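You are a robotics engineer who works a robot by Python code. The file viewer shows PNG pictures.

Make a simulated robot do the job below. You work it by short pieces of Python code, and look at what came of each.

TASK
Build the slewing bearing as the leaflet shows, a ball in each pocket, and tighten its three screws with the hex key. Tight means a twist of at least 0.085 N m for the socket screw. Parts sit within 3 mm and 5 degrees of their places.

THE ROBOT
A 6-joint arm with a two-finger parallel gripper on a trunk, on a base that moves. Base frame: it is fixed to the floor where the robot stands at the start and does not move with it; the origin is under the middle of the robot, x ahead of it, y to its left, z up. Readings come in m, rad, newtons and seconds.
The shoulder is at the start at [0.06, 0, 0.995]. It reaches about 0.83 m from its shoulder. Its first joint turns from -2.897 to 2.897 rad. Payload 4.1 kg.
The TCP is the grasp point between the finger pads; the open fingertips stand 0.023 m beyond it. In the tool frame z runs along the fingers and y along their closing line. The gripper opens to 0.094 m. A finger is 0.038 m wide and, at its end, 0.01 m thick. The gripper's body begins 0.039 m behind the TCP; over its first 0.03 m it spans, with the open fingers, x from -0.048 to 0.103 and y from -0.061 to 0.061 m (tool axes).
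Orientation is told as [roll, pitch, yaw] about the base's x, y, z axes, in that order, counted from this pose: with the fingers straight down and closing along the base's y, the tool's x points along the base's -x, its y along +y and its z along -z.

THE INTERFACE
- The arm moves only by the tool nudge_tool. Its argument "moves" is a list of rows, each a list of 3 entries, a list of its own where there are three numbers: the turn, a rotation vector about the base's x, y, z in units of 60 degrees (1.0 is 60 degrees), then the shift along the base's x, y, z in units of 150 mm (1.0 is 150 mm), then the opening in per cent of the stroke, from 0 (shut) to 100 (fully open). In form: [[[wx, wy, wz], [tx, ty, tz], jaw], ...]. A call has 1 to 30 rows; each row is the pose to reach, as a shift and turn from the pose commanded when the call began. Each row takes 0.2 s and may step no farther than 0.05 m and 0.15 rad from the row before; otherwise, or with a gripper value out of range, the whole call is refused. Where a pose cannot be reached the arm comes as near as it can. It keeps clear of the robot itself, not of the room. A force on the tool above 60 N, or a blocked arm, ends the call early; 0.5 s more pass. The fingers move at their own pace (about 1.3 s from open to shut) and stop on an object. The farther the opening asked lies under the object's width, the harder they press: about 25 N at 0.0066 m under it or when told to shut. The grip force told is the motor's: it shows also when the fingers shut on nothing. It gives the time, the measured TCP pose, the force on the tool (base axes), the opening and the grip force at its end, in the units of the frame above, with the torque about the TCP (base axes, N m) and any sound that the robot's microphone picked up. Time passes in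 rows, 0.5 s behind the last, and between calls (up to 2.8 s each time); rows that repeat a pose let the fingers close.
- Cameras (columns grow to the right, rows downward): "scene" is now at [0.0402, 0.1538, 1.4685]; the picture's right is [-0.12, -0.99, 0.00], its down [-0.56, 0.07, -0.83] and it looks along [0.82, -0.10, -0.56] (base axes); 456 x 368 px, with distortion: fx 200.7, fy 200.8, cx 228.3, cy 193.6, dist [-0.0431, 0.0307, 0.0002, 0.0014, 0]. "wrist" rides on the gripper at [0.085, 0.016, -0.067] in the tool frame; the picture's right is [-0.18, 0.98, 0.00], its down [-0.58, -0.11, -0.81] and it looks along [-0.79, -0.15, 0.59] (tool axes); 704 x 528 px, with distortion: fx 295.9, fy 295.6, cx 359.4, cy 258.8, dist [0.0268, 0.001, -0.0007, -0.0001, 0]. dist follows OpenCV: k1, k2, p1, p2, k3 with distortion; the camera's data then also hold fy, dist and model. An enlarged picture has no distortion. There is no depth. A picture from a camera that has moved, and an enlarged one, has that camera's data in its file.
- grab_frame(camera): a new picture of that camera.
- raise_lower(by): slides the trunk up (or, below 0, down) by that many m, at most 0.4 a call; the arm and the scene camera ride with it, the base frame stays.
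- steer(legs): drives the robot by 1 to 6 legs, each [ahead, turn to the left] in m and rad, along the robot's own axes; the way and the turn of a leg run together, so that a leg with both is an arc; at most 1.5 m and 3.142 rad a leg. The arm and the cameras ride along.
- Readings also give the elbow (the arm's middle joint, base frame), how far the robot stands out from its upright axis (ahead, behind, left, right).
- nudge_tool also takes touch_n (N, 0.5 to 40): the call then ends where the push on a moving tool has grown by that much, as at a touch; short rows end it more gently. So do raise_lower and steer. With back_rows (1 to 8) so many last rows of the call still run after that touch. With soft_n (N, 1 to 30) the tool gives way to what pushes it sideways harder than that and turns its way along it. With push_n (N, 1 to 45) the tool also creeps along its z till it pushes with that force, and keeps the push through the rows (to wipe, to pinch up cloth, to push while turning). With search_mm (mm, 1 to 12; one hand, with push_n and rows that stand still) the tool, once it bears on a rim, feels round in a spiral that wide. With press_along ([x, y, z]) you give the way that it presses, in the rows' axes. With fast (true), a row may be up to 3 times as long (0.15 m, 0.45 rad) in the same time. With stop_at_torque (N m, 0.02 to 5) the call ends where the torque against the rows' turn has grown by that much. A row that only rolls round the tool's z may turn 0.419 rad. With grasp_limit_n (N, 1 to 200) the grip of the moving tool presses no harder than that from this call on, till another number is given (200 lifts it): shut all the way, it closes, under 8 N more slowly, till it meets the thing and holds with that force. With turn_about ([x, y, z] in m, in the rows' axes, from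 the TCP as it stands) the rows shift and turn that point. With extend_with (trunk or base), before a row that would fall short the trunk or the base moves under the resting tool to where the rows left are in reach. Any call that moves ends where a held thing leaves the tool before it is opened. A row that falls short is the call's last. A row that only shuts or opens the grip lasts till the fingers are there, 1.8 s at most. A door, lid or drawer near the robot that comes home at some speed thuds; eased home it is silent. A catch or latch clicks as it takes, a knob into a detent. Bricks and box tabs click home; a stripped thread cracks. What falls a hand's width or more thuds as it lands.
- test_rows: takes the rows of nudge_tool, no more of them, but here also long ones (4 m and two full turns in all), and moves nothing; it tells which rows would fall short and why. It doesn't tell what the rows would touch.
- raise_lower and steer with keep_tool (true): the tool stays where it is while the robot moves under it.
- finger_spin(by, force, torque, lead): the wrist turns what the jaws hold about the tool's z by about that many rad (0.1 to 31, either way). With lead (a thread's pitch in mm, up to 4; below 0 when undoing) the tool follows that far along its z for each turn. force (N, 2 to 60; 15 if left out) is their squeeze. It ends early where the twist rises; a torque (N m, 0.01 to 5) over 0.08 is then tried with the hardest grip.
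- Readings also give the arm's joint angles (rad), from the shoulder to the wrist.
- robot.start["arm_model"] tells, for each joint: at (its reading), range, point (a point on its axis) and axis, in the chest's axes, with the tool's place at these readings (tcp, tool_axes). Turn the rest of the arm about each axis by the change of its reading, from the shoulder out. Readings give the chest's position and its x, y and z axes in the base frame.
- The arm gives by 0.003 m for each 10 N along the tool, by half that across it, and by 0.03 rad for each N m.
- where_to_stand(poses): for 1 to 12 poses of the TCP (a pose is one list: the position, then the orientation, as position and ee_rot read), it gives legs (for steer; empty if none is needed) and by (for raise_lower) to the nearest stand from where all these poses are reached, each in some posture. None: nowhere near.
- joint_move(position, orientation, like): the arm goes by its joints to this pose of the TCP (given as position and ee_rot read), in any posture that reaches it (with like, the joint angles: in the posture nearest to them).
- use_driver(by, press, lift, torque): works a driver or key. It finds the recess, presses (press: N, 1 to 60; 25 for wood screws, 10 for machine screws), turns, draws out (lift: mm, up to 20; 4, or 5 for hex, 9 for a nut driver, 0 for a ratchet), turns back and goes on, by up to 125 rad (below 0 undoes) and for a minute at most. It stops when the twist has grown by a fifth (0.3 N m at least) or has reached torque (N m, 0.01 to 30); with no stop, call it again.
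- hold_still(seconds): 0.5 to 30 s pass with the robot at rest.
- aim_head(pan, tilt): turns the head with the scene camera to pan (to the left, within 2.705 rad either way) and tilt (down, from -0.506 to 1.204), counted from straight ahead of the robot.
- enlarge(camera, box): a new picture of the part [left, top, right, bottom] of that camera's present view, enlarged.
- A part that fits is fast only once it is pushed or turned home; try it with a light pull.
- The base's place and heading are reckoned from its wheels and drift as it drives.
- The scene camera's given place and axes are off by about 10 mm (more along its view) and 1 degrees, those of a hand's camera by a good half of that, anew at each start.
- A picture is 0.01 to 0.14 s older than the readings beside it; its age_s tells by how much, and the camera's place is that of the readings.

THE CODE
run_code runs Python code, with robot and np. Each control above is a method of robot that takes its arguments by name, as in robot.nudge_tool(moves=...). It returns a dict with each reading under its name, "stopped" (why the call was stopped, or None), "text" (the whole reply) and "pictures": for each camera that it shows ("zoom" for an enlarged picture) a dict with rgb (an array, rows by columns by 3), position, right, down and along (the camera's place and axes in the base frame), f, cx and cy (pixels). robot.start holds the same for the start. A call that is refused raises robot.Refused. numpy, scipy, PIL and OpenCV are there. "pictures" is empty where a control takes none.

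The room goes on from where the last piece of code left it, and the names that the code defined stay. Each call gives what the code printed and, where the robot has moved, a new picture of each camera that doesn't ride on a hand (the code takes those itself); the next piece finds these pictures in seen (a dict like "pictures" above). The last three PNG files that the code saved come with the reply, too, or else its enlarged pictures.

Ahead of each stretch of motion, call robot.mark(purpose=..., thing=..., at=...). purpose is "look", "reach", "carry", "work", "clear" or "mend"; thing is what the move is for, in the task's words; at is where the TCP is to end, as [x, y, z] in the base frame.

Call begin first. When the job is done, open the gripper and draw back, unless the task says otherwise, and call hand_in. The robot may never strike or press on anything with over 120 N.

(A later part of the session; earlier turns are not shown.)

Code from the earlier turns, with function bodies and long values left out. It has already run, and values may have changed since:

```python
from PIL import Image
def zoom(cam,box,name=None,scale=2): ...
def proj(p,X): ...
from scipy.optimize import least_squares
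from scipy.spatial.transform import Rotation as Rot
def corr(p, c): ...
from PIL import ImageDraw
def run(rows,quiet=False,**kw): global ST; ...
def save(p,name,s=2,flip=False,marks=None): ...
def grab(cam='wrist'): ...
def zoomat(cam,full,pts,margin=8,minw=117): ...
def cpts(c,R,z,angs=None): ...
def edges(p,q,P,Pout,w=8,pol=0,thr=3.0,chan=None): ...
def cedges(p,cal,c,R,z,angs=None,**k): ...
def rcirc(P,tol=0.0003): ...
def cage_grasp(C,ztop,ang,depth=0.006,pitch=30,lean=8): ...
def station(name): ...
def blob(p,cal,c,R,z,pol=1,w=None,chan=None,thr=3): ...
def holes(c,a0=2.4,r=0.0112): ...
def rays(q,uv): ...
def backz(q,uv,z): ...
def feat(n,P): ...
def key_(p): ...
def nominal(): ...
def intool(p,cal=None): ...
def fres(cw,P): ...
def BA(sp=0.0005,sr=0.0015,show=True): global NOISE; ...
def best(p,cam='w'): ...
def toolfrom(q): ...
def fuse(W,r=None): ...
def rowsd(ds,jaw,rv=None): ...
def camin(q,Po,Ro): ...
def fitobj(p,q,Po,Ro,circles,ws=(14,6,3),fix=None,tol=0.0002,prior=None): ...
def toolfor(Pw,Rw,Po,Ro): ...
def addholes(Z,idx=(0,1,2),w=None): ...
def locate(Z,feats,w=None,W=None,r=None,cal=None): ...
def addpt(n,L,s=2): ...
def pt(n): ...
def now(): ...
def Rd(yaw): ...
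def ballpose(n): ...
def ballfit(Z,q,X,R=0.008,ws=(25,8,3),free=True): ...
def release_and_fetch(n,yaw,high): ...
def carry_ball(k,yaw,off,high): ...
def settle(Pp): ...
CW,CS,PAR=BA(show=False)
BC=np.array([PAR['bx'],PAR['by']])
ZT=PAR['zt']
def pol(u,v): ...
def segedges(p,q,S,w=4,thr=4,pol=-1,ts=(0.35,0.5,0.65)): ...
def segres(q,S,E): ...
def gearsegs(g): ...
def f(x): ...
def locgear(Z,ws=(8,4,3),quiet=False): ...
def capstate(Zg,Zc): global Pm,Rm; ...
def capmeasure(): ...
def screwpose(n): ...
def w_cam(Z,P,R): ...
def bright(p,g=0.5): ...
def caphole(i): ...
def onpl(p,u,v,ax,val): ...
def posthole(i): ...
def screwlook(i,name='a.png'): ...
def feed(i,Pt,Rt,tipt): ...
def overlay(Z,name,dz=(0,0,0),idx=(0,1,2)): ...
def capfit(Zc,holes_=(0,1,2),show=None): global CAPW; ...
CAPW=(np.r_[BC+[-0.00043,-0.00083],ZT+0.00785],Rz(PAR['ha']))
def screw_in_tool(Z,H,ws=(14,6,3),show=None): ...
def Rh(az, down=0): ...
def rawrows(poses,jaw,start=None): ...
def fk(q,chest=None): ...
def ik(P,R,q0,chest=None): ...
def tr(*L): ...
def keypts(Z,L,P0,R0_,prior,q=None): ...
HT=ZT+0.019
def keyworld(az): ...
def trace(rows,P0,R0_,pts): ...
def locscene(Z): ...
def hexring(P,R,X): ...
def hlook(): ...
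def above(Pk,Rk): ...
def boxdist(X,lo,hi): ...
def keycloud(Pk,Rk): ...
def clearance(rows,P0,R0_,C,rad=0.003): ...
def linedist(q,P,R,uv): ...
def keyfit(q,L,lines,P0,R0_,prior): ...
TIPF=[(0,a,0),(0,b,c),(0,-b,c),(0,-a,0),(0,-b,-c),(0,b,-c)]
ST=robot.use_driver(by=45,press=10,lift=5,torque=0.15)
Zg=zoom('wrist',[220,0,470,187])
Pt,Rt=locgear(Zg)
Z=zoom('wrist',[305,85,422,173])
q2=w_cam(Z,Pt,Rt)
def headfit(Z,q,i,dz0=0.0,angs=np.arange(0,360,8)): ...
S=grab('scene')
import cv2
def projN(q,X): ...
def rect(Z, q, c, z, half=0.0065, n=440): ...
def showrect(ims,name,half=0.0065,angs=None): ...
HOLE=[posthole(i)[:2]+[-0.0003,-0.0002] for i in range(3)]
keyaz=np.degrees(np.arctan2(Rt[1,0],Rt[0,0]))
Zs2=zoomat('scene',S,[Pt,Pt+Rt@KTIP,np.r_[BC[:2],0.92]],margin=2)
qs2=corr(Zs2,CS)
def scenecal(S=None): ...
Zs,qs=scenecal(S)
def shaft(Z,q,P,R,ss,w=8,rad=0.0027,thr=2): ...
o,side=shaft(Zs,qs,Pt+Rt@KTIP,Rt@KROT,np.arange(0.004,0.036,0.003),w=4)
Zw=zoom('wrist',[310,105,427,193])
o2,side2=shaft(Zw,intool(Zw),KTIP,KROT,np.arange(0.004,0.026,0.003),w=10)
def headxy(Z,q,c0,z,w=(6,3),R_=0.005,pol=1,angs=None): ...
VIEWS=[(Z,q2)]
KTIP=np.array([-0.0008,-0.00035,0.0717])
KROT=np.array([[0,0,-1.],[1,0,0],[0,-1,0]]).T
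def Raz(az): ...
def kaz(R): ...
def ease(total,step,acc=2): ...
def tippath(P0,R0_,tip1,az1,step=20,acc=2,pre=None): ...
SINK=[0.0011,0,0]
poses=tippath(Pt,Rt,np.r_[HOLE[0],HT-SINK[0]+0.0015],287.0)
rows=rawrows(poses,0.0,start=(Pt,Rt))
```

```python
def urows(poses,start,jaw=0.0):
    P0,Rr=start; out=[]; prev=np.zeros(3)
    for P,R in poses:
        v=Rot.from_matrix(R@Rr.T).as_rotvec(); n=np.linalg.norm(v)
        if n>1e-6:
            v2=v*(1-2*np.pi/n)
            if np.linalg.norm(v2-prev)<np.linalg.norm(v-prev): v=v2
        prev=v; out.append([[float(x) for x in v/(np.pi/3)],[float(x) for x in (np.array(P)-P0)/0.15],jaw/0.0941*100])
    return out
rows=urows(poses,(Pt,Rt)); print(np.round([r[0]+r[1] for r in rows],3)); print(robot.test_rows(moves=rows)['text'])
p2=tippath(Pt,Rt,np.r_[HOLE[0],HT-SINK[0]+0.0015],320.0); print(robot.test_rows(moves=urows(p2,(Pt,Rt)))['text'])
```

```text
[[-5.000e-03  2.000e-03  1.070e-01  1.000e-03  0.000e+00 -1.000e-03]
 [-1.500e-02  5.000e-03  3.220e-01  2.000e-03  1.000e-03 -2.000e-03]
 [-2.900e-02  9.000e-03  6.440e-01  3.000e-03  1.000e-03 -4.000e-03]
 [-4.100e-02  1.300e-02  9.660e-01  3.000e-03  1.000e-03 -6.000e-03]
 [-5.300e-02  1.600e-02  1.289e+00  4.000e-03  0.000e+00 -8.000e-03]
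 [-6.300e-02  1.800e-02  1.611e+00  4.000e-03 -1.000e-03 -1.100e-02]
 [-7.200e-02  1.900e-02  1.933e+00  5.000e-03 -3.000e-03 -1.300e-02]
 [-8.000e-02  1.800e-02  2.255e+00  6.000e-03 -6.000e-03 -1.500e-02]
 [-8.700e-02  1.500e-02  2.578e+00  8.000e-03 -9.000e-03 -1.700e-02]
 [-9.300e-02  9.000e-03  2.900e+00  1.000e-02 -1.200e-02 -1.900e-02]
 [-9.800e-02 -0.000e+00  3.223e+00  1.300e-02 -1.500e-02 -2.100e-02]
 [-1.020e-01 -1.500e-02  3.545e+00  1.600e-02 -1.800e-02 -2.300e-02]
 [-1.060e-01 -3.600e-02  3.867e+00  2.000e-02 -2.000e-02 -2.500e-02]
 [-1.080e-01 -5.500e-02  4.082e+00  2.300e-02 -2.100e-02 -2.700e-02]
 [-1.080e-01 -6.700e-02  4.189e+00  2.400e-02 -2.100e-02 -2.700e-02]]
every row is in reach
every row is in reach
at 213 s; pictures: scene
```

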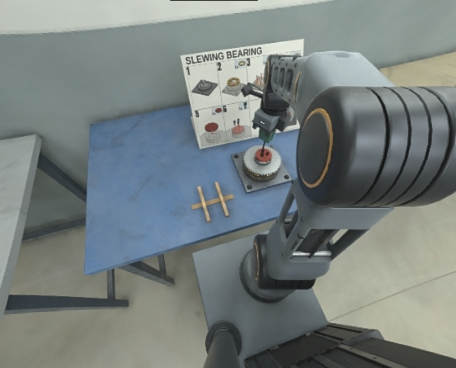

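```python
def go(rows,**kw):
    try: return run(rows,**kw)
    except robot.Refused as e:
        print('refused:',str(e)[:200]); return run(rows,fast=True,**kw)
robot.mark(purpose='work',thing='screw',at=[float(x) for x in poses[-1][0]])
go(rows)
def look(i,name='r.png',angs=None):
    global Pt,Rt,Z,q2,Zg
    Zg=zoom('wrist',[220,0,470,187]); Pt,Rt=locgear(Zg)
    Z=zoom('wrist',[305,85,422,173]); q2=w_cam(Z,Pt,Rt)
    tip=Pt+Rt@KTIP; print('tip-head mm',((tip-np.r_[HOLE[i],HT-SINK[i]])*1000).round(2),'az',round(kaz(Rt),1),'lean',np.degrees(Rt[:2,2]).round(2))
    o2,_=shaft(Z,intool(Z),KTIP,KROT,np.arange(0.004,0.013,0.003),w=10); print('shaft side offset',(o2[:,1]*1000).round(2))
look(0)
showrect([rect(Z,q2,HOLE[i],HT-SINK[i]) for i in range(3)],'r.png',angs=[kaz(Rt),6.6,2.6])
save(bright(Z,0.5),'z.png',marks=[proj(intool(Z),KTIP+KROT@np.array(X)) for X in TIPF]+[tuple(proj(q2,X))+((255,255,0),) for i in range(3) for X in cpts(HOLE[i],0.0033,HT-SINK[i])])
VIEWS.append((Z,q2))
```

```text
{'stopped': None, 'time_s': 216.7, 'position': [0.7999, -0.1959, 1.0113], 'ee_rot': [0.001, -0.002, 1.871], 'wrist_force': [-0.4, -0.1, 1.3], 'ft_torque': [0.0, -0.01, -0.05], 'opening': 0.0047, 'gripper_force': 25.0, 'joint angles': [0.305, 0.031, 0.0, 2.0, 0.0, 1.112, -2.145]}
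  | ["joints allow a turn about the tool's z of: [5.061, -0.873]"]
gear edges 224 inliers 221 [-0.0009  0.0012 -0.0011 -0.0003 -0.0002 -0.0007]
tip-head mm [0.94 0.66 1.22] az 287.4 lean [-0.11  0.08]
shaft side offset [-0.01 -0.01 -0.01]
at 217 s; pictures: scene, r.png, z.png
```

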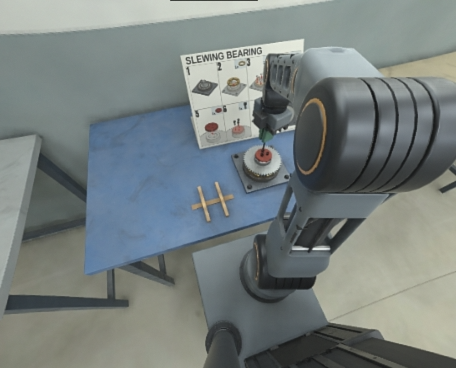

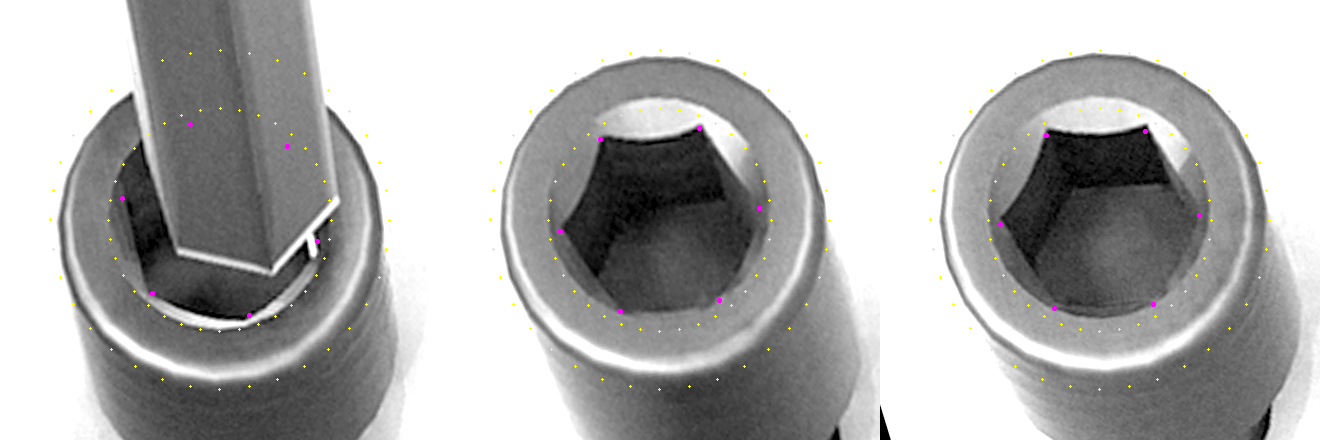

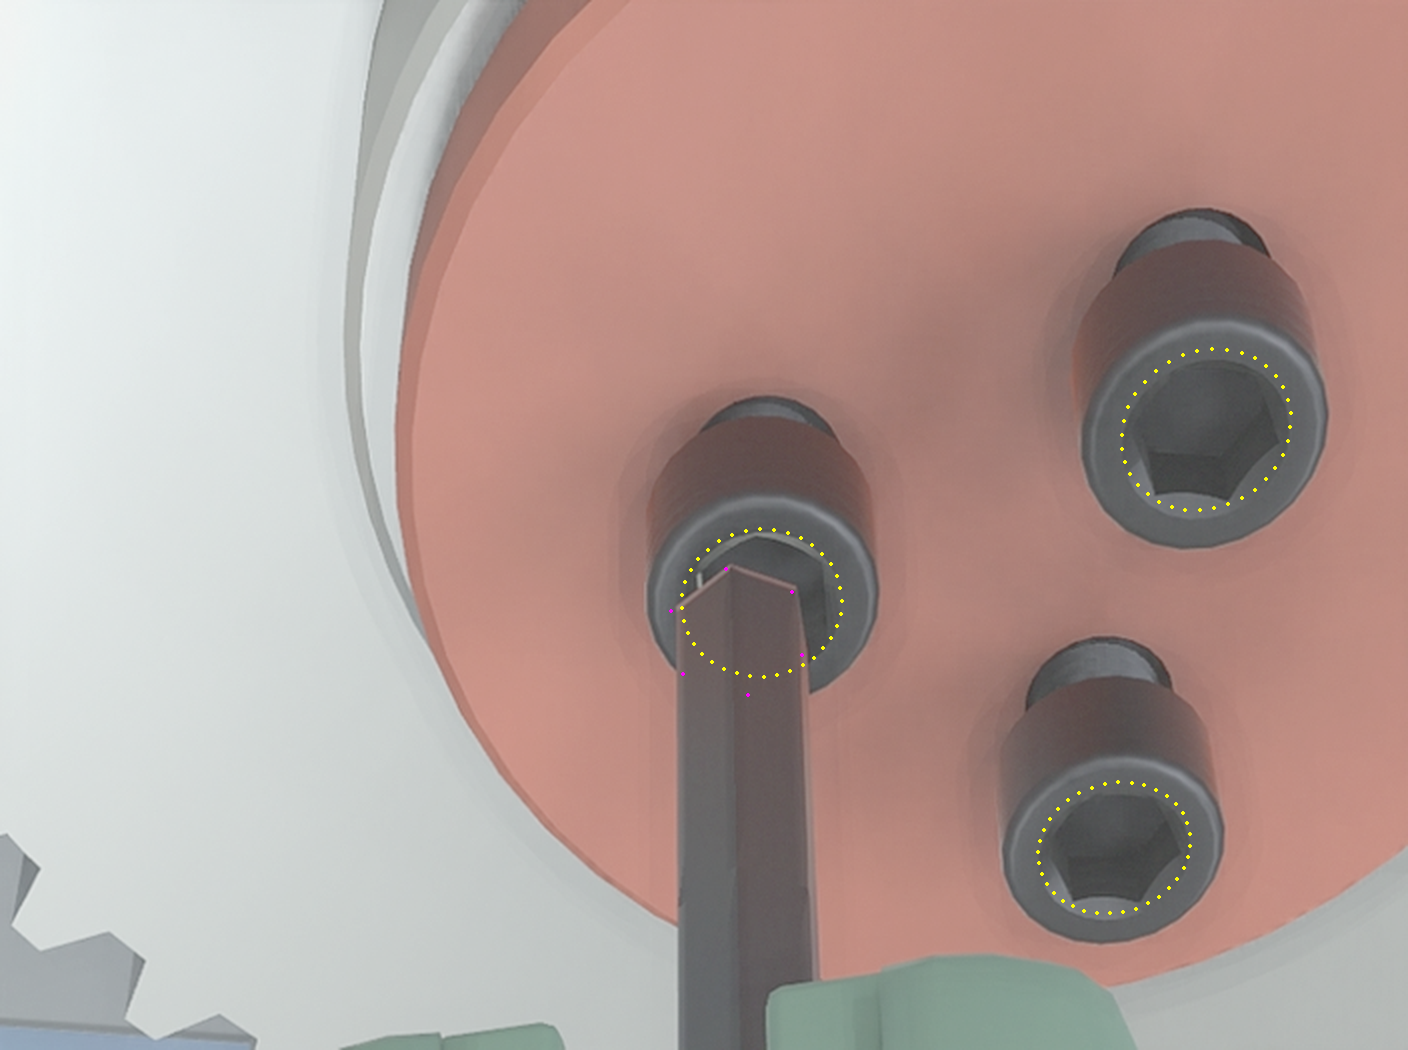

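```python
def insert(i,depth=0.003,daz=0.0,off=(0,0.0001)):
    tip=Pt+Rt@KTIP; top=HT-SINK[i]; R=Raz(kaz(Rt)+daz); c=HOLE[i]+np.array(off)
    zs=[max(top+0.0008,(tip[2]+top)/2),top,top-depth/2,top-depth]
    poses=[(np.r_[c,z]-R@KTIP,R) for z in zs]
    robot.mark(purpose='work',thing='screw',at=[float(x) for x in poses[-1][0]])
    run(urows(poses,(Pt,Rt)),touch_n=5)
insert(0)
look(0)
save(bright(Z,0.5),'z.png',marks=[proj(intool(Z),KTIP+KROT@np.array(X)) for X in TIPF]+[tuple(proj(q2,X))+((255,255,0),) for i in range(3) for X in cpts(HOLE[i],0.0033,HT-SINK[i])])
```

```text
{'stopped': None, 'time_s': 217.8, 'position': [0.7985, -0.1958, 1.01], 'ee_rot': [-0.009, -0.002, 1.872], 'wrist_force': [-0.1, 1.6, 2.5], 'ft_torque': [0.18, -0.04, -0.03], 'opening': 0.0047, 'gripper_force': 24.4, 'joint angles': [0.309, 0.024, 0.0, 2.016, 0.005, 1.094, -2.15]}
  | ["joints allow a turn about the tool's z of: [5.061, -0.873]"]
gear edges 220 inliers 220 [-0.0009  0.0019 -0.0004  0.0005  0.001   0.0002]
tip-head mm [ 0.14  0.24 -1.33] az 287.3 lean [0.46 0.14]
shaft side offset [-0.09  0.01  0.01]
at 218 s; pictures: scene, z.png
```

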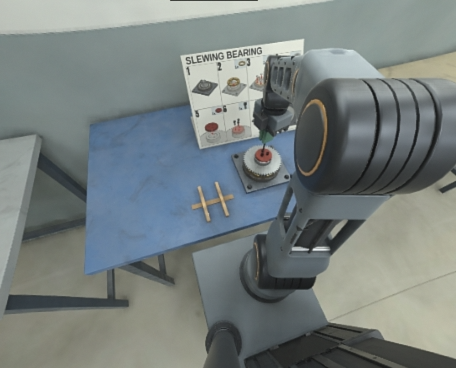

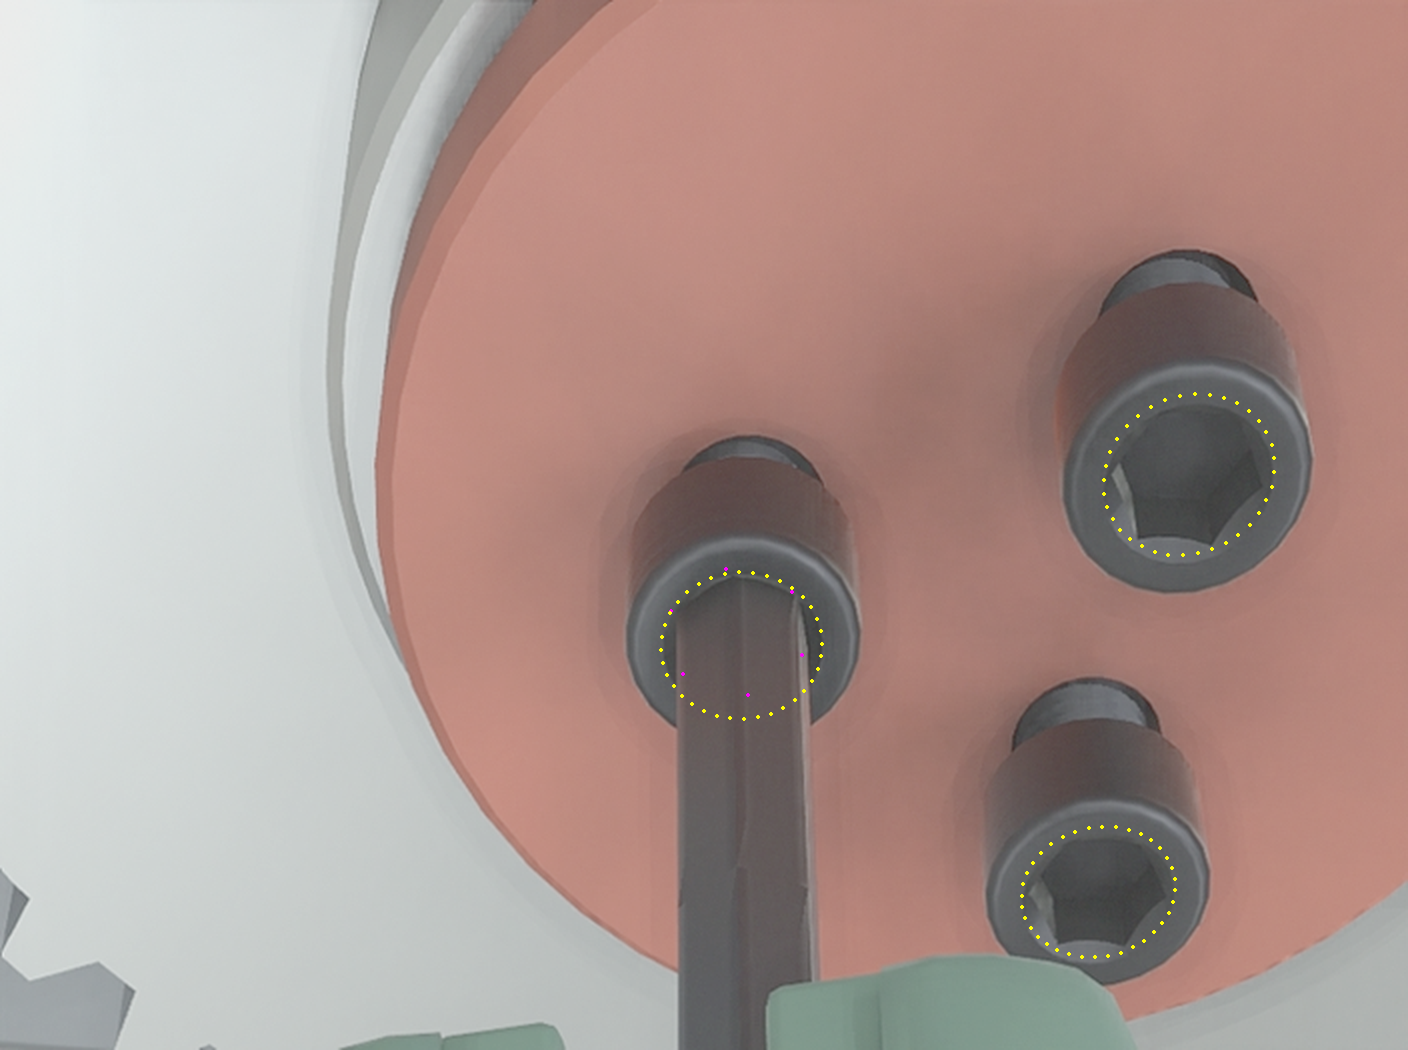

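```python
def sideforce(r=None):
    r=r or ST; t=np.array(r['ft_torque']); return np.array([-t[1],t[0]])/0.072
def stroke(i,turn,shift=(0,0,0),step=20,guard=0.2,acc=2):
    """turn clockwise by turn degrees about the key's axis, following the 1 mm lead"""
    az0=kaz(Rt); R0_=Raz(az0); poses=[]; S_=ease(turn,step,acc)
    for k,s in enumerate(S_):
        R=Raz(az0-turn*s); d=np.array(shift)*min(1,(k+1)/2)+[0,0,-0.001*turn*s/360]
        poses.append((d-R@KTIP,R))
    rows=urows(poses,(-R0_@KTIP,R0_))
    robot.mark(purpose='work',thing='screw',at=[float(x) for x in Pt+np.array(rows[-1][1])*0.15])
    run(rows,stop_at_torque=guard); print('side force',sideforce().round(1))
stroke(0,276.7,shift=(0.0001,0.0006,-0.0007))
SINK[0]+=0.00075
look(0)
def show(name='z.png'):
    save(bright(Z,0.5),name,marks=[proj(intool(Z),KTIP+KROT@np.array(X)) for X in TIPF]+[tuple(proj(q2,X))+((255,255,0),) for i in range(3) for X in cpts(HOLE[i],0.0033,HT-SINK[i])])
show(); VIEWS.append((Z,q2))
```

```text
{'stopped': None, 'time_s': 221.7, 'position': [0.7993, -0.1948, 1.0075], 'ee_rot': [-0.003, -0.004, -2.958], 'wrist_force': [-0.3, 0.8, -0.2], 'ft_torque': [0.04, 0.02, 0.01], 'opening': 0.0047, 'gripper_force': 25.0, 'joint angles': [0.304, 0.037, 0.0, 2.011, 0.002, 1.098, 2.684]}
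  | ["joints allow a turn about the tool's z of: [0.175, -5.585]"]
side force [-0.3  0.6]
gear edges 276 inliers 276 [ 0.0002 -0.0005  0.0002  0.0003 -0.0007  0.0003]
tip-head mm [-0.41  0.33 -3.26] az 10.6 lean [-0.16  0.19]
shaft side offset [-0.14  0.01]
at 222 s; pictures: scene, z.png
```

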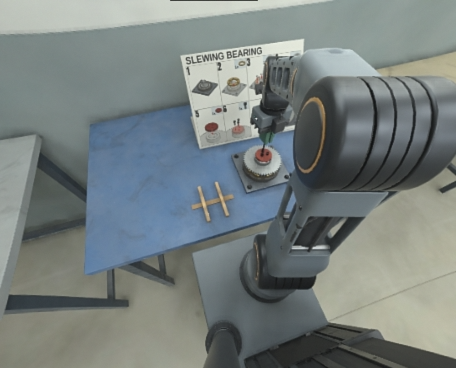

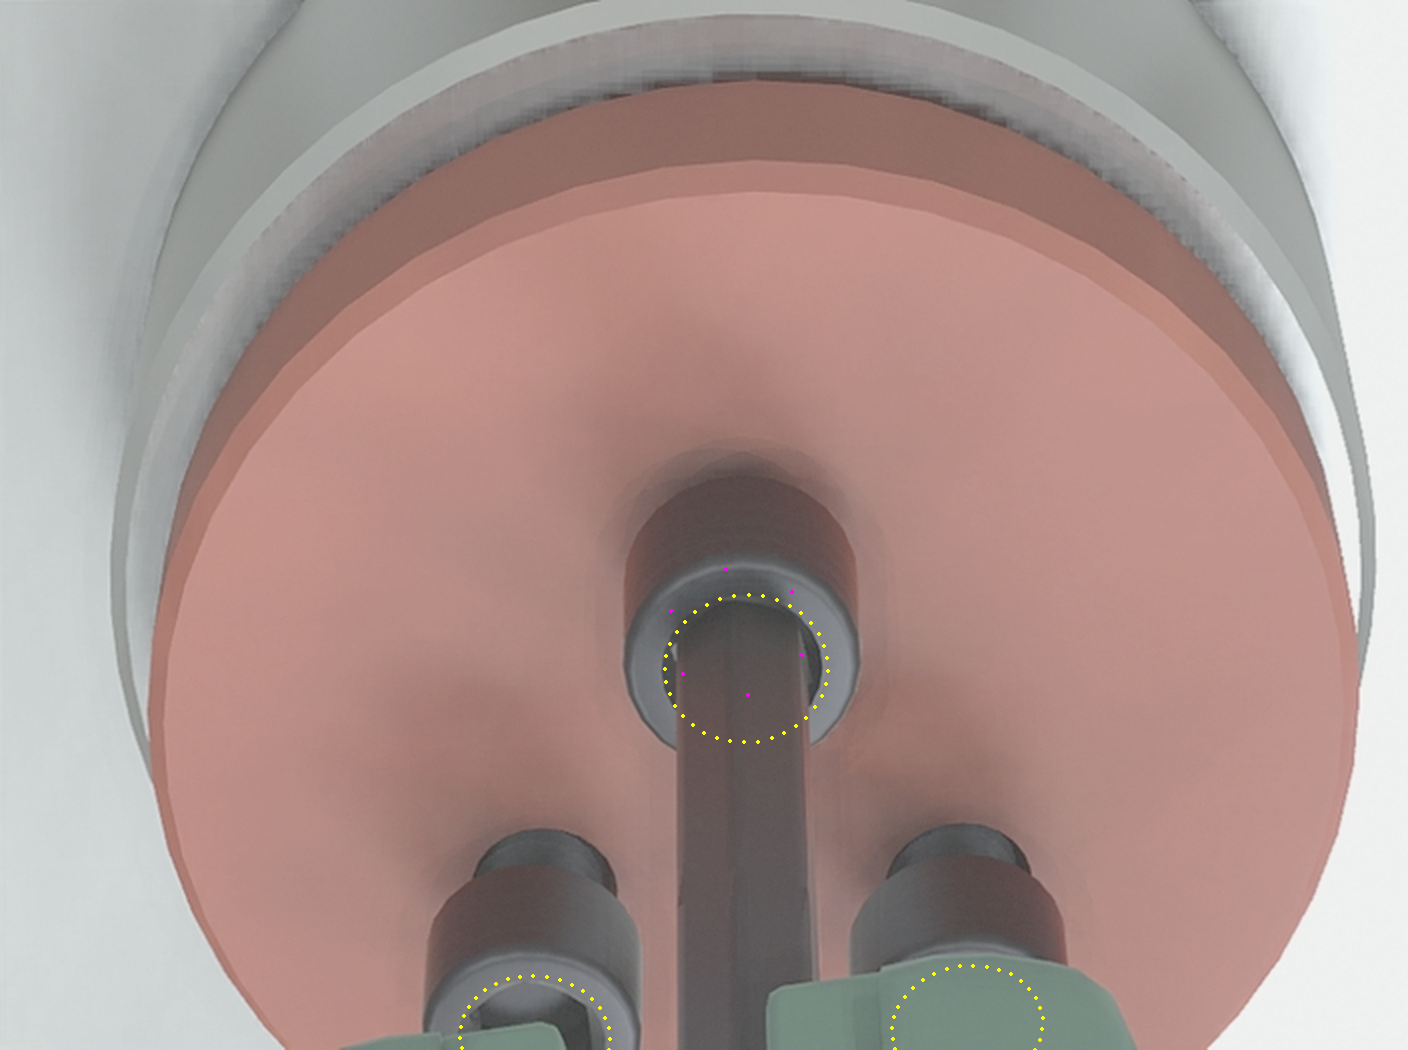

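```python
def rewind(i,back,lift=0.005,shift=(0,0,0),step=22):
    az0=kaz(Rt); R0_=Raz(az0); poses=[(np.array([0,0,lift*0.55])-R0_@KTIP,R0_),(np.array([0,0,lift+0.0005])-R0_@KTIP,R0_)]
    for s in ease(back,step,2):
        R=Raz(az0+back*s); poses.append((np.array([0,0,lift+0.0005*(1-s)])+np.array(shift)*s-R@KTIP,R))
    rows=urows(poses,(-R0_@KTIP,R0_))
    robot.mark(purpose='work',thing='screw',at=[float(x) for x in Pt+np.array(rows[-1][1])*0.15])
    run(rows)
rewind(0,306.7)
look(0); show(); VIEWS.append((Z,q2))
showrect([rect(Z,q2,HOLE[i],HT-SINK[i]+0.0003) for i in range(3)],'r.png',angs=[kaz(Rt),6.6,2.6])
```

```text
{'stopped': None, 'time_s': 225.6, 'position': [0.7986, -0.196, 1.01], 'ee_rot': [-0.007, -0.003, 2.397], 'wrist_force': [0.0, -0.2, -1.1], 'ft_torque': [0.0, 0.01, 0.0], 'opening': 0.0047, 'gripper_force': 24.8, 'joint angles': [0.311, 0.024, 0.0, 2.009, 0.009, 1.107, -2.677]}
  | ["joints allow a turn about the tool's z of: [5.585, -0.349]"]
gear edges 227 inliers 227 [-0.0005  0.0008  0.0008 -0.0004 -0.0001 -0.0002]
tip-head mm [-0.49  0.27  1.74] az 317.2 lean [0.3  0.38]
shaft side offset [-0.01 -0.02 -0.03]
at 226 s; pictures: scene, z.png, r.png
```

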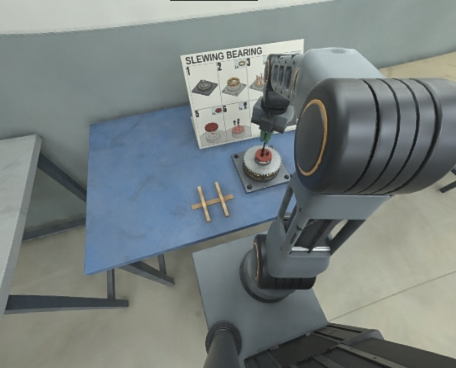

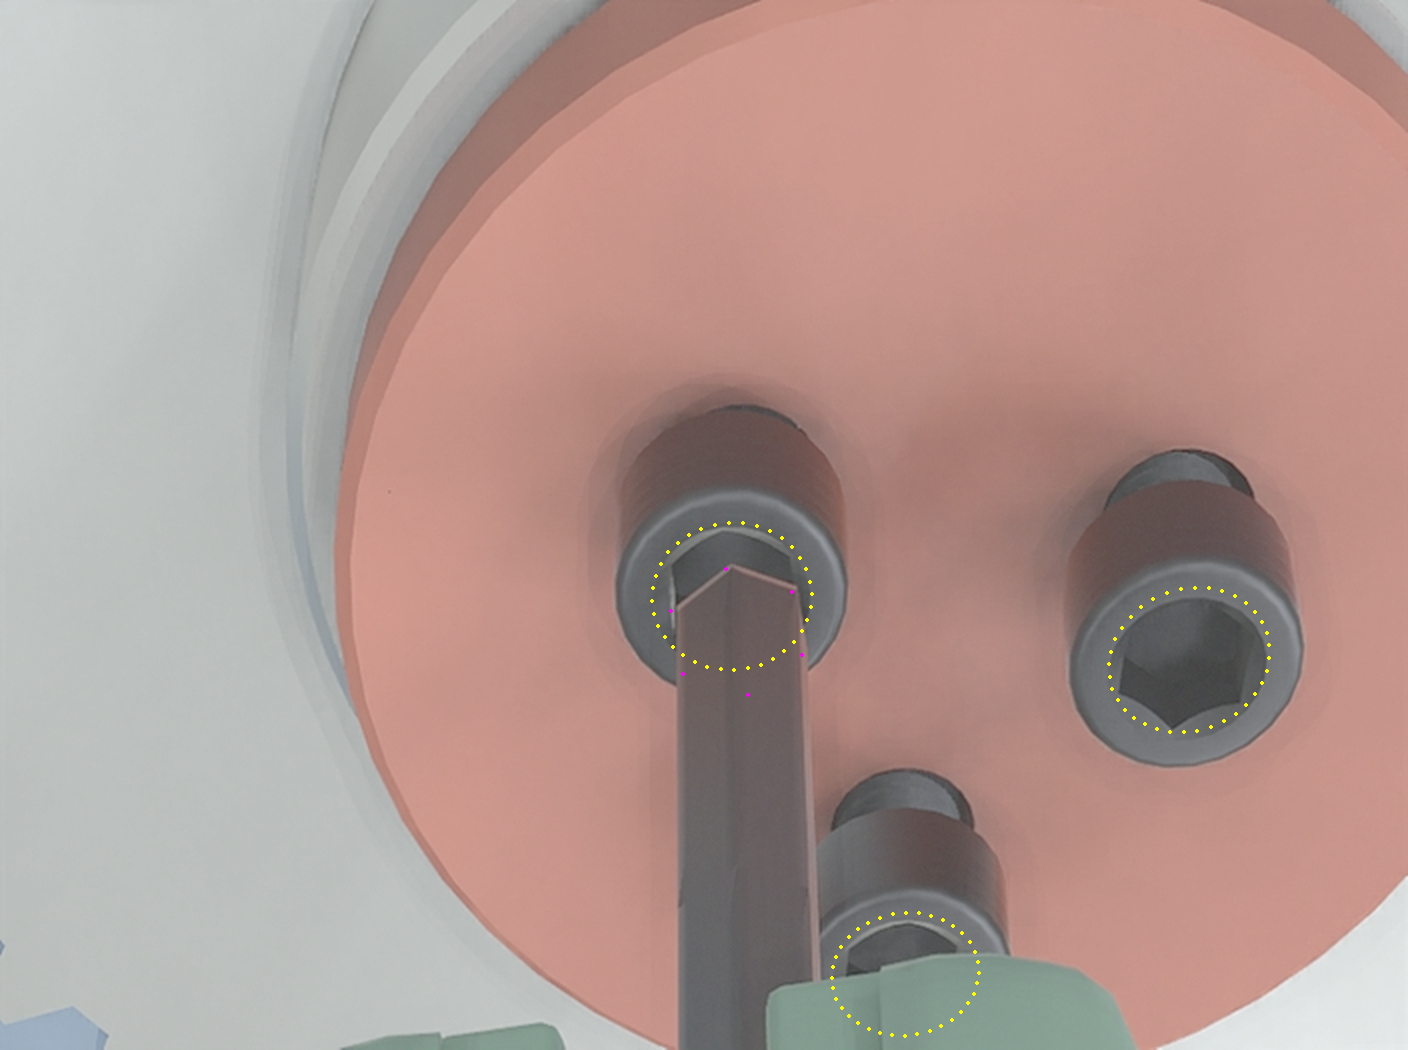

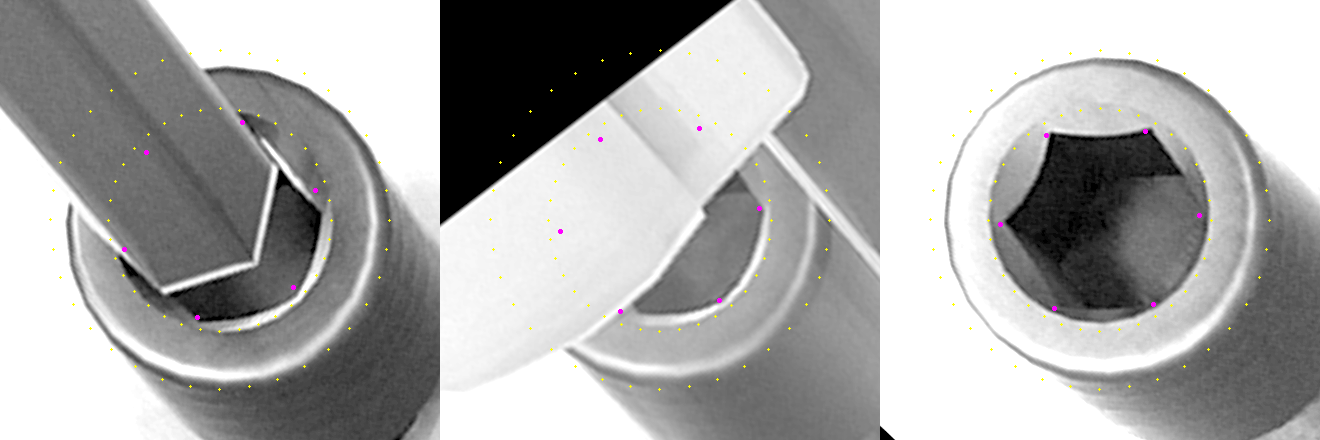

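```python
SINK[0]=0.0018; HT0=HT; 
def tiperr(i): return Pt+Rt@KTIP-np.r_[HOLE[i],HT-SINK[i]]
def insert(i,depth=0.003,daz=0.0,gain=0.5,off=(0,0.00015)):
    e=tiperr(i); az0=kaz(Rt); R0_=Raz(az0); R=Raz(az0+daz); c=-(e[:2]-np.array(off))*gain
    zs=[-max(e[2]-0.001,0),-e[2],-e[2]-depth/2,-e[2]-depth]
    rows=urows([(np.r_[c,z]-R@KTIP,R) for z in zs],(-R0_@KTIP,R0_))
    robot.mark(purpose='work',thing='screw',at=[float(x) for x in Pt+np.array(rows[-1][1])*0.15])
    run(rows,touch_n=5); print('side force',sideforce().round(1))
def cycle(i,turn=306.7,back=True,step=20):
    insert(i); look(i); e=tiperr(i)
    if ST['stopped'] or e[2]>-0.001: show(); print('NOT IN'); return False
    f=sideforce(); f=np.where(np.abs(f)>0.5,f,0)
    stroke(i,turn,shift=np.r_[f*0.00025,-0.0003],step=step)
    if ST['stopped']: look(i); show(); return False
    SINK[i]+=(turn-6.7)/360*0.001; look(i)
    if back:
        f=sideforce(); f=np.where(np.abs(f)>0.5,f,0)
        rewind(i,306.7,lift=0.0015-tiperr(i)[2],shift=np.r_[f*0.0002,0]); look(i)
    return True
ok=cycle(0)
if ok: ok=cycle(0)
print(SINK); show(); VIEWS.append((Z,q2))
showrect([rect(Z,q2,HOLE[i],HT-SINK[i]+0.0003) for i in range(3)],'r.png',angs=[kaz(Rt),6.6,2.6])
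```

```text
{'stopped': None, 'time_s': 226.7, 'position': [0.7987, -0.1954, 1.0062], 'ee_rot': [-0.009, -0.001, 2.392], 'wrist_force': [-0.4, 1.3, -0.1], 'ft_torque': [0.02, 0.01, 0.01], 'opening': 0.0047, 'gripper_force': 24.6, 'joint angles': [0.311, 0.031, 0.0, 2.018, 0.01, 1.091, -2.674]}
  | ["joints allow a turn about the tool's z of: [5.585, -0.349]"]
side force [-0.1  0.3]
gear edges 218 inliers 218 [ 0.0012  0.0012  0.0002  0.0008  0.0001 -0.0003]
tip-head mm [-0.1   0.53 -3.43] az 317.1 lean [0.25 0.49]
shaft side offset [-0.16 -0.03]
{'stopped': None, 'time_s': 230.7, 'position': [0.8, -0.1949, 1.0046], 'ee_rot': [-0.004, -0.002, -2.957], 'wrist_force': [-0.3, 0.6, 1.1], 'ft_torque': [0.07, 0.03, 0.02], 'opening': 0.0047, 'gripper_force': 24.7, 'joint angles': [0.305, 0.037, 0.0, 2.014, 0.005, 1.094, 2.683]}
  | ["joints allow a turn about the tool's z of: [0.175, -5.585]"]
side force [-0.4  1. ]
gear edges 259 inliers 259 [ 0.0003 -0.0011  0.      0.0001  0.0002 -0.0005]
tip-head mm [-0.42  0.32 -3.63] az 10.5 lean [-0.07  0.28]
shaft side offset [-0.13  0.02]
{'stopped': None, 'time_s': 234.7, 'position': [0.7987, -0.1956, 1.0097], 'ee_rot': [-0.007, -0.003, 2.391], 'wrist_force': [0.5, 0.1, -1.6], 'ft_torque': [-0.03, 0.02, 0.0], 'opening': 0.0047, 'gripper_force': 25.0, 'joint angles': [0.309, 0.028, 0.0, 2.009, 0.007, 1.105, -2.67]}
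  | ["joints allow a turn about the tool's z of: [5.585, -0.349]"]
gear edges 222 inliers 222 [ 0.0005  0.0001  0.0008  0.0001 -0.001  -0.0004]
tip-head mm [-0.07  0.41  1.3 ] az 317.0 lean [0.14 0.39]
shaft side offset [ 0.03 -0.   -0.01]
{'stopped': None, 'time_s': 235.8, 'position': [0.7993, -0.1956, 1.0073], 'ee_rot': [-0.005, -0.003, 2.392], 'wrist_force': [-1.3, 0.7, 2.3], 'ft_torque': [0.03, 0.04, 0.02], 'opening': 0.0047, 'gripper_force': 24.7, 'joint angles': [0.309, 0.033, 0.0, 2.012, 0.009, 1.098, -2.67]}
  | ["joints allow a turn about the tool's z of: [5.585, -0.349]"]
side force [-0.6  0.4]
gear edges 221 inliers 221 [ 0.0005  0.0006 -0.      0.0005 -0.001  -0.0002]
tip-head mm [ 0.05  0.46 -1.43] az 317.0 lean [0.11 0.41]
shaft side offset [-0.16 -0.04 -0.05]
{'stopped': None, 'time_s': 239.8, 'position': [0.7994, -0.1953, 1.0051], 'ee_rot': [-0.011, 0.004, -2.963], 'wrist_force': [0.7, 1.3, -0.1], 'ft_torque': [0.07, -0.04, 0.03], 'opening': 0.0047, 'gripper_force': 25.5, 'joint angles': [0.312, 0.035, 0.0, 2.018, 0.014, 1.089, 2.676]}
  | ["joints allow a turn about the tool's z of: [0.175, -5.585]"]
side force [0.6 1. ]
gear edges 256 inliers 256 [ 0.0002  0.0005 -0.0002 -0.0013  0.0001  0.0004]
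tip-head mm [-0.46  0.45 -3.24] az 10.3 lean [0.2  0.73]
shaft side offset [-0.25  0.15 -0.08]
{'stopped': None, 'time_s': 243.9, 'position': [0.7995, -0.1956, 1.0105], 'ee_rot': [-0.007, -0.001, 2.394], 'wrist_force': [-0.6, 0.4, 0.2], 'ft_torque': [0.02, -0.01, 0.0], 'opening': 0.0047, 'gripper_force': 24.9, 'joint angles': [0.309, 0.028, 0.0, 2.009, 0.007, 1.101, -2.674]}
  | ["joints allow a turn about the tool's z of: [5.585, -0.349]"]
gear edges 222 inliers 222 [-0.0007  0.0002  0.0015  0.0004 -0.0001  0.0007]
tip-head mm [0.23 0.14 2.  ] az 317.2 lean [0.28 0.3 ]
shaft side offset [-0.09 -0.03 -0.04]
[0.003466666666666667, 0, 0]
at 244 s; pictures: scene, z.png, r.png
```

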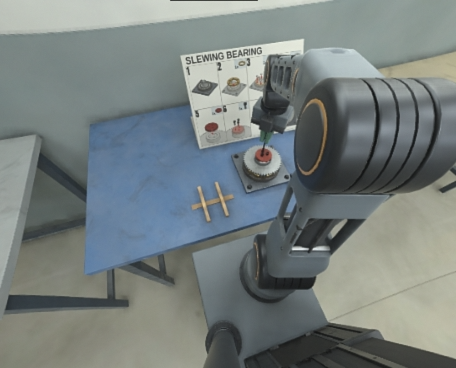

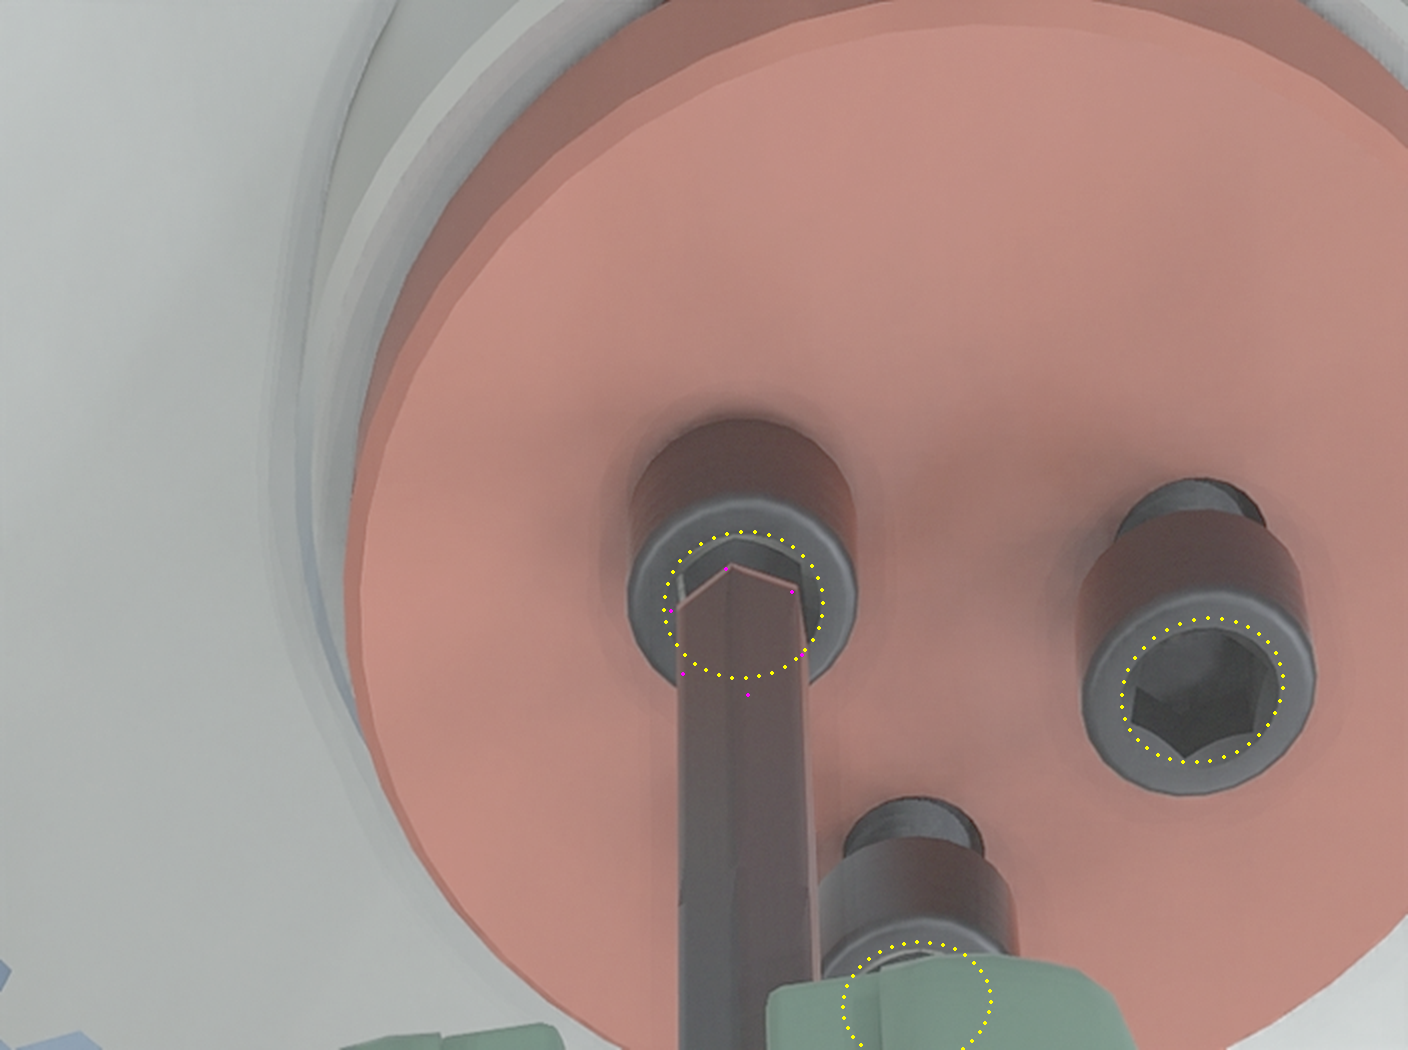

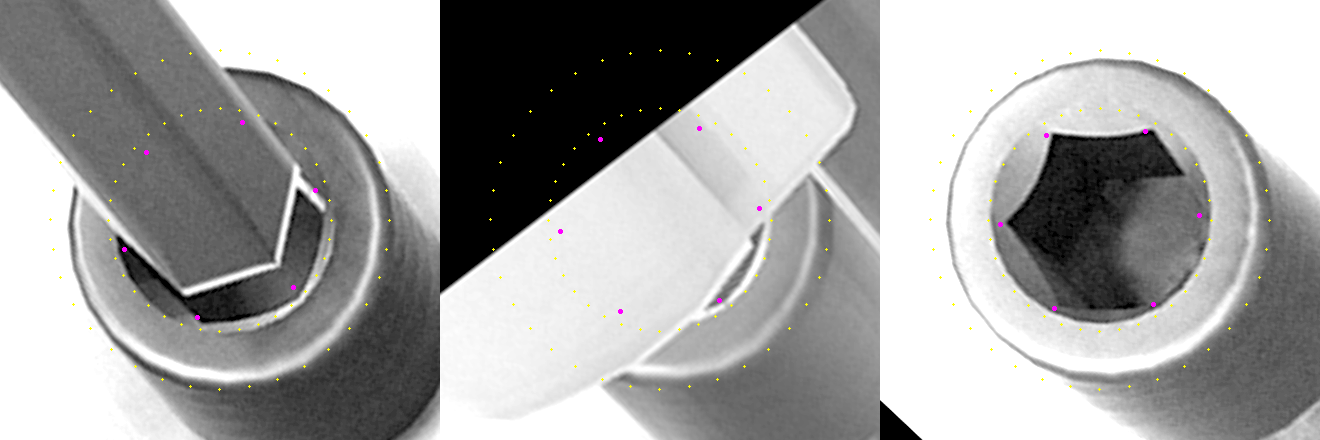

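```python
RED=(1,-0.5,-0.5)
def nearang(q,c,span=60,st=5):
    a0=np.degrees(np.arctan2(*(q['position'][:2]-np.array(c))[::-1])); return a0+np.arange(-span,span+1,st)
def under(Z,q,i,z0,R_=0.005,span=55,w=6,thr=2,pol=1):
    """height of the head's lower edge, from its near silhouette against the cap"""
    z=z0
    for w_ in(w,3):
        an=nearang(q,HOLE[i],span); e=edges(Z,q,cpts(HOLE[i],R_,z,an),cpts(HOLE[i],R_+0.001,z,an),w=w_,pol=pol,thr=thr)
        s=least_squares(lambda x:(np.hypot(*(backz(q,e,x[0])[:,:2]-HOLE[i]).T)-R_)/0.00005,[z],loss='cauchy',x_scale=1e-3); z=s.x[0]
    return z,e
for k,(Z_,q_) in enumerate(VIEWS):
    out=[]
    for i in range(3):
        sk={0:0.0011,1:0.0011,2:0.0018,3:0.0018,4:0.0035}[k] if i==0 else 0
        try: z,e=under(Z_,q_,i,HT-0.0057-sk); out.append((round((z-ZT)*1000,2),len(e)))
        except Exception as ex: out.append(None)
    print(k,out)
```

```text
0 [(np.float64(11.89), 18), (np.float64(13.33), 8), (np.float64(13.86), 5)]
1 [(np.float64(12.4), 17), (np.float64(13.76), 16), (np.float64(13.97), 17)]
2 [(np.float64(11.26), 16), (np.float64(13.37), 6), (np.float64(13.21), 7)]
3 [(np.float64(11.65), 18), (np.float64(13.78), 11), (np.float64(13.88), 14)]
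4 [(np.float64(9.93), 23), (np.float64(13.72), 12), (np.float64(13.83), 13)]
at 244 s; pictures: none, as the robot has not moved
```

```python
def bundle(views,c0,z0,R0,angf,pol=0,ws=(8,4,3),thr=1.0,gain=2,zoff=None):
    x=np.r_[c0,z0,R0]; zoff=zoff or [0]*len(views)
    for w in ws:
        E=[]
        for (Z_,q_),dz in zip(views,zoff):
            p2=dict(Z_); p2['rgb']=np.clip(Z_['rgb'].astype(float)*gain,0,255); an=angf(q_,x[:2])
            E.append(edges(p2,q_,cpts(x[:2],x[3],x[2]+dz,an),cpts(x[:2],x[3]+0.001,x[2]+dz,an),w=w,pol=pol,thr=thr))
        f=lambda x:np.concatenate([(np.hypot(*(backz(q_,e,x[2]+dz)[:,:2]-x[:2]).T)-x[3])/0.00005 for (Z_,q_),e,dz in zip(views,E,zoff) if len(e)])
        s=least_squares(f,x,loss='cauchy',x_scale=1e-3); x=s.x
    print('n',[len(e) for e in E],'med',np.median(np.abs(s.fun)).round(2),'c',((x[:2]-c0)*1000).round(2),'z-ZT',round((x[2]-ZT)*1000,2),'R',round(x[3]*1000,2)); return x,E
V=VIEWS
x,E=bundle(V,CAPW[0][:2],ZT+0.008,0.0252,lambda q,c:nearang(q,c,100,3),pol=-1,ws=(8,4,3))
save(bright(V[0][0],0.5),'z.png',marks=list(E[0]))
for i in(1,2):
    xh,Eh=bundle(V[:2]+V[3:],HOLE[i],HT+0.0002,0.0032,lambda q,c:np.arange(0,360,8),pol=1,ws=(4,3),gain=4)
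    xb,Eb=bundle(V[:2]+V[3:],HOLE[i],ZT+0.0138,0.005,lambda q,c:nearang(q,c,85,4),pol=1,ws=(4,3),gain=2)
xb,Eb=bundle(V,HOLE[0],ZT+0.0099,0.005,lambda q,c:nearang(q,c,85,4),pol=1,ws=(8,4,3),gain=2,zoff=[0.00242,0.00242,0.00167,0.00167,0])
```

```text
n [67, 23, 67, 39, 48] med 0.27 c [-0.18 -0.55] z-ZT 8.38 R 26.02
n [45, 33, 11, 16] med 0.43 c [0.01 0.16] z-ZT 19.31 R 3.24
n [34, 34, 28, 27] med 0.36 c [-0.    0.16] z-ZT 13.28 R 4.84
n [23, 35, 42, 41] med 0.42 c [0.01 0.2 ] z-ZT 19.34 R 3.26
n [17, 35, 37, 35] med 0.46 c [0.  0.2] z-ZT 13.26 R 4.81
n [43, 37, 40, 32, 39] med 0.25 c [-0.07  0.19] z-ZT 9.32 R 4.85
at 244 s; pictures: z.png
```

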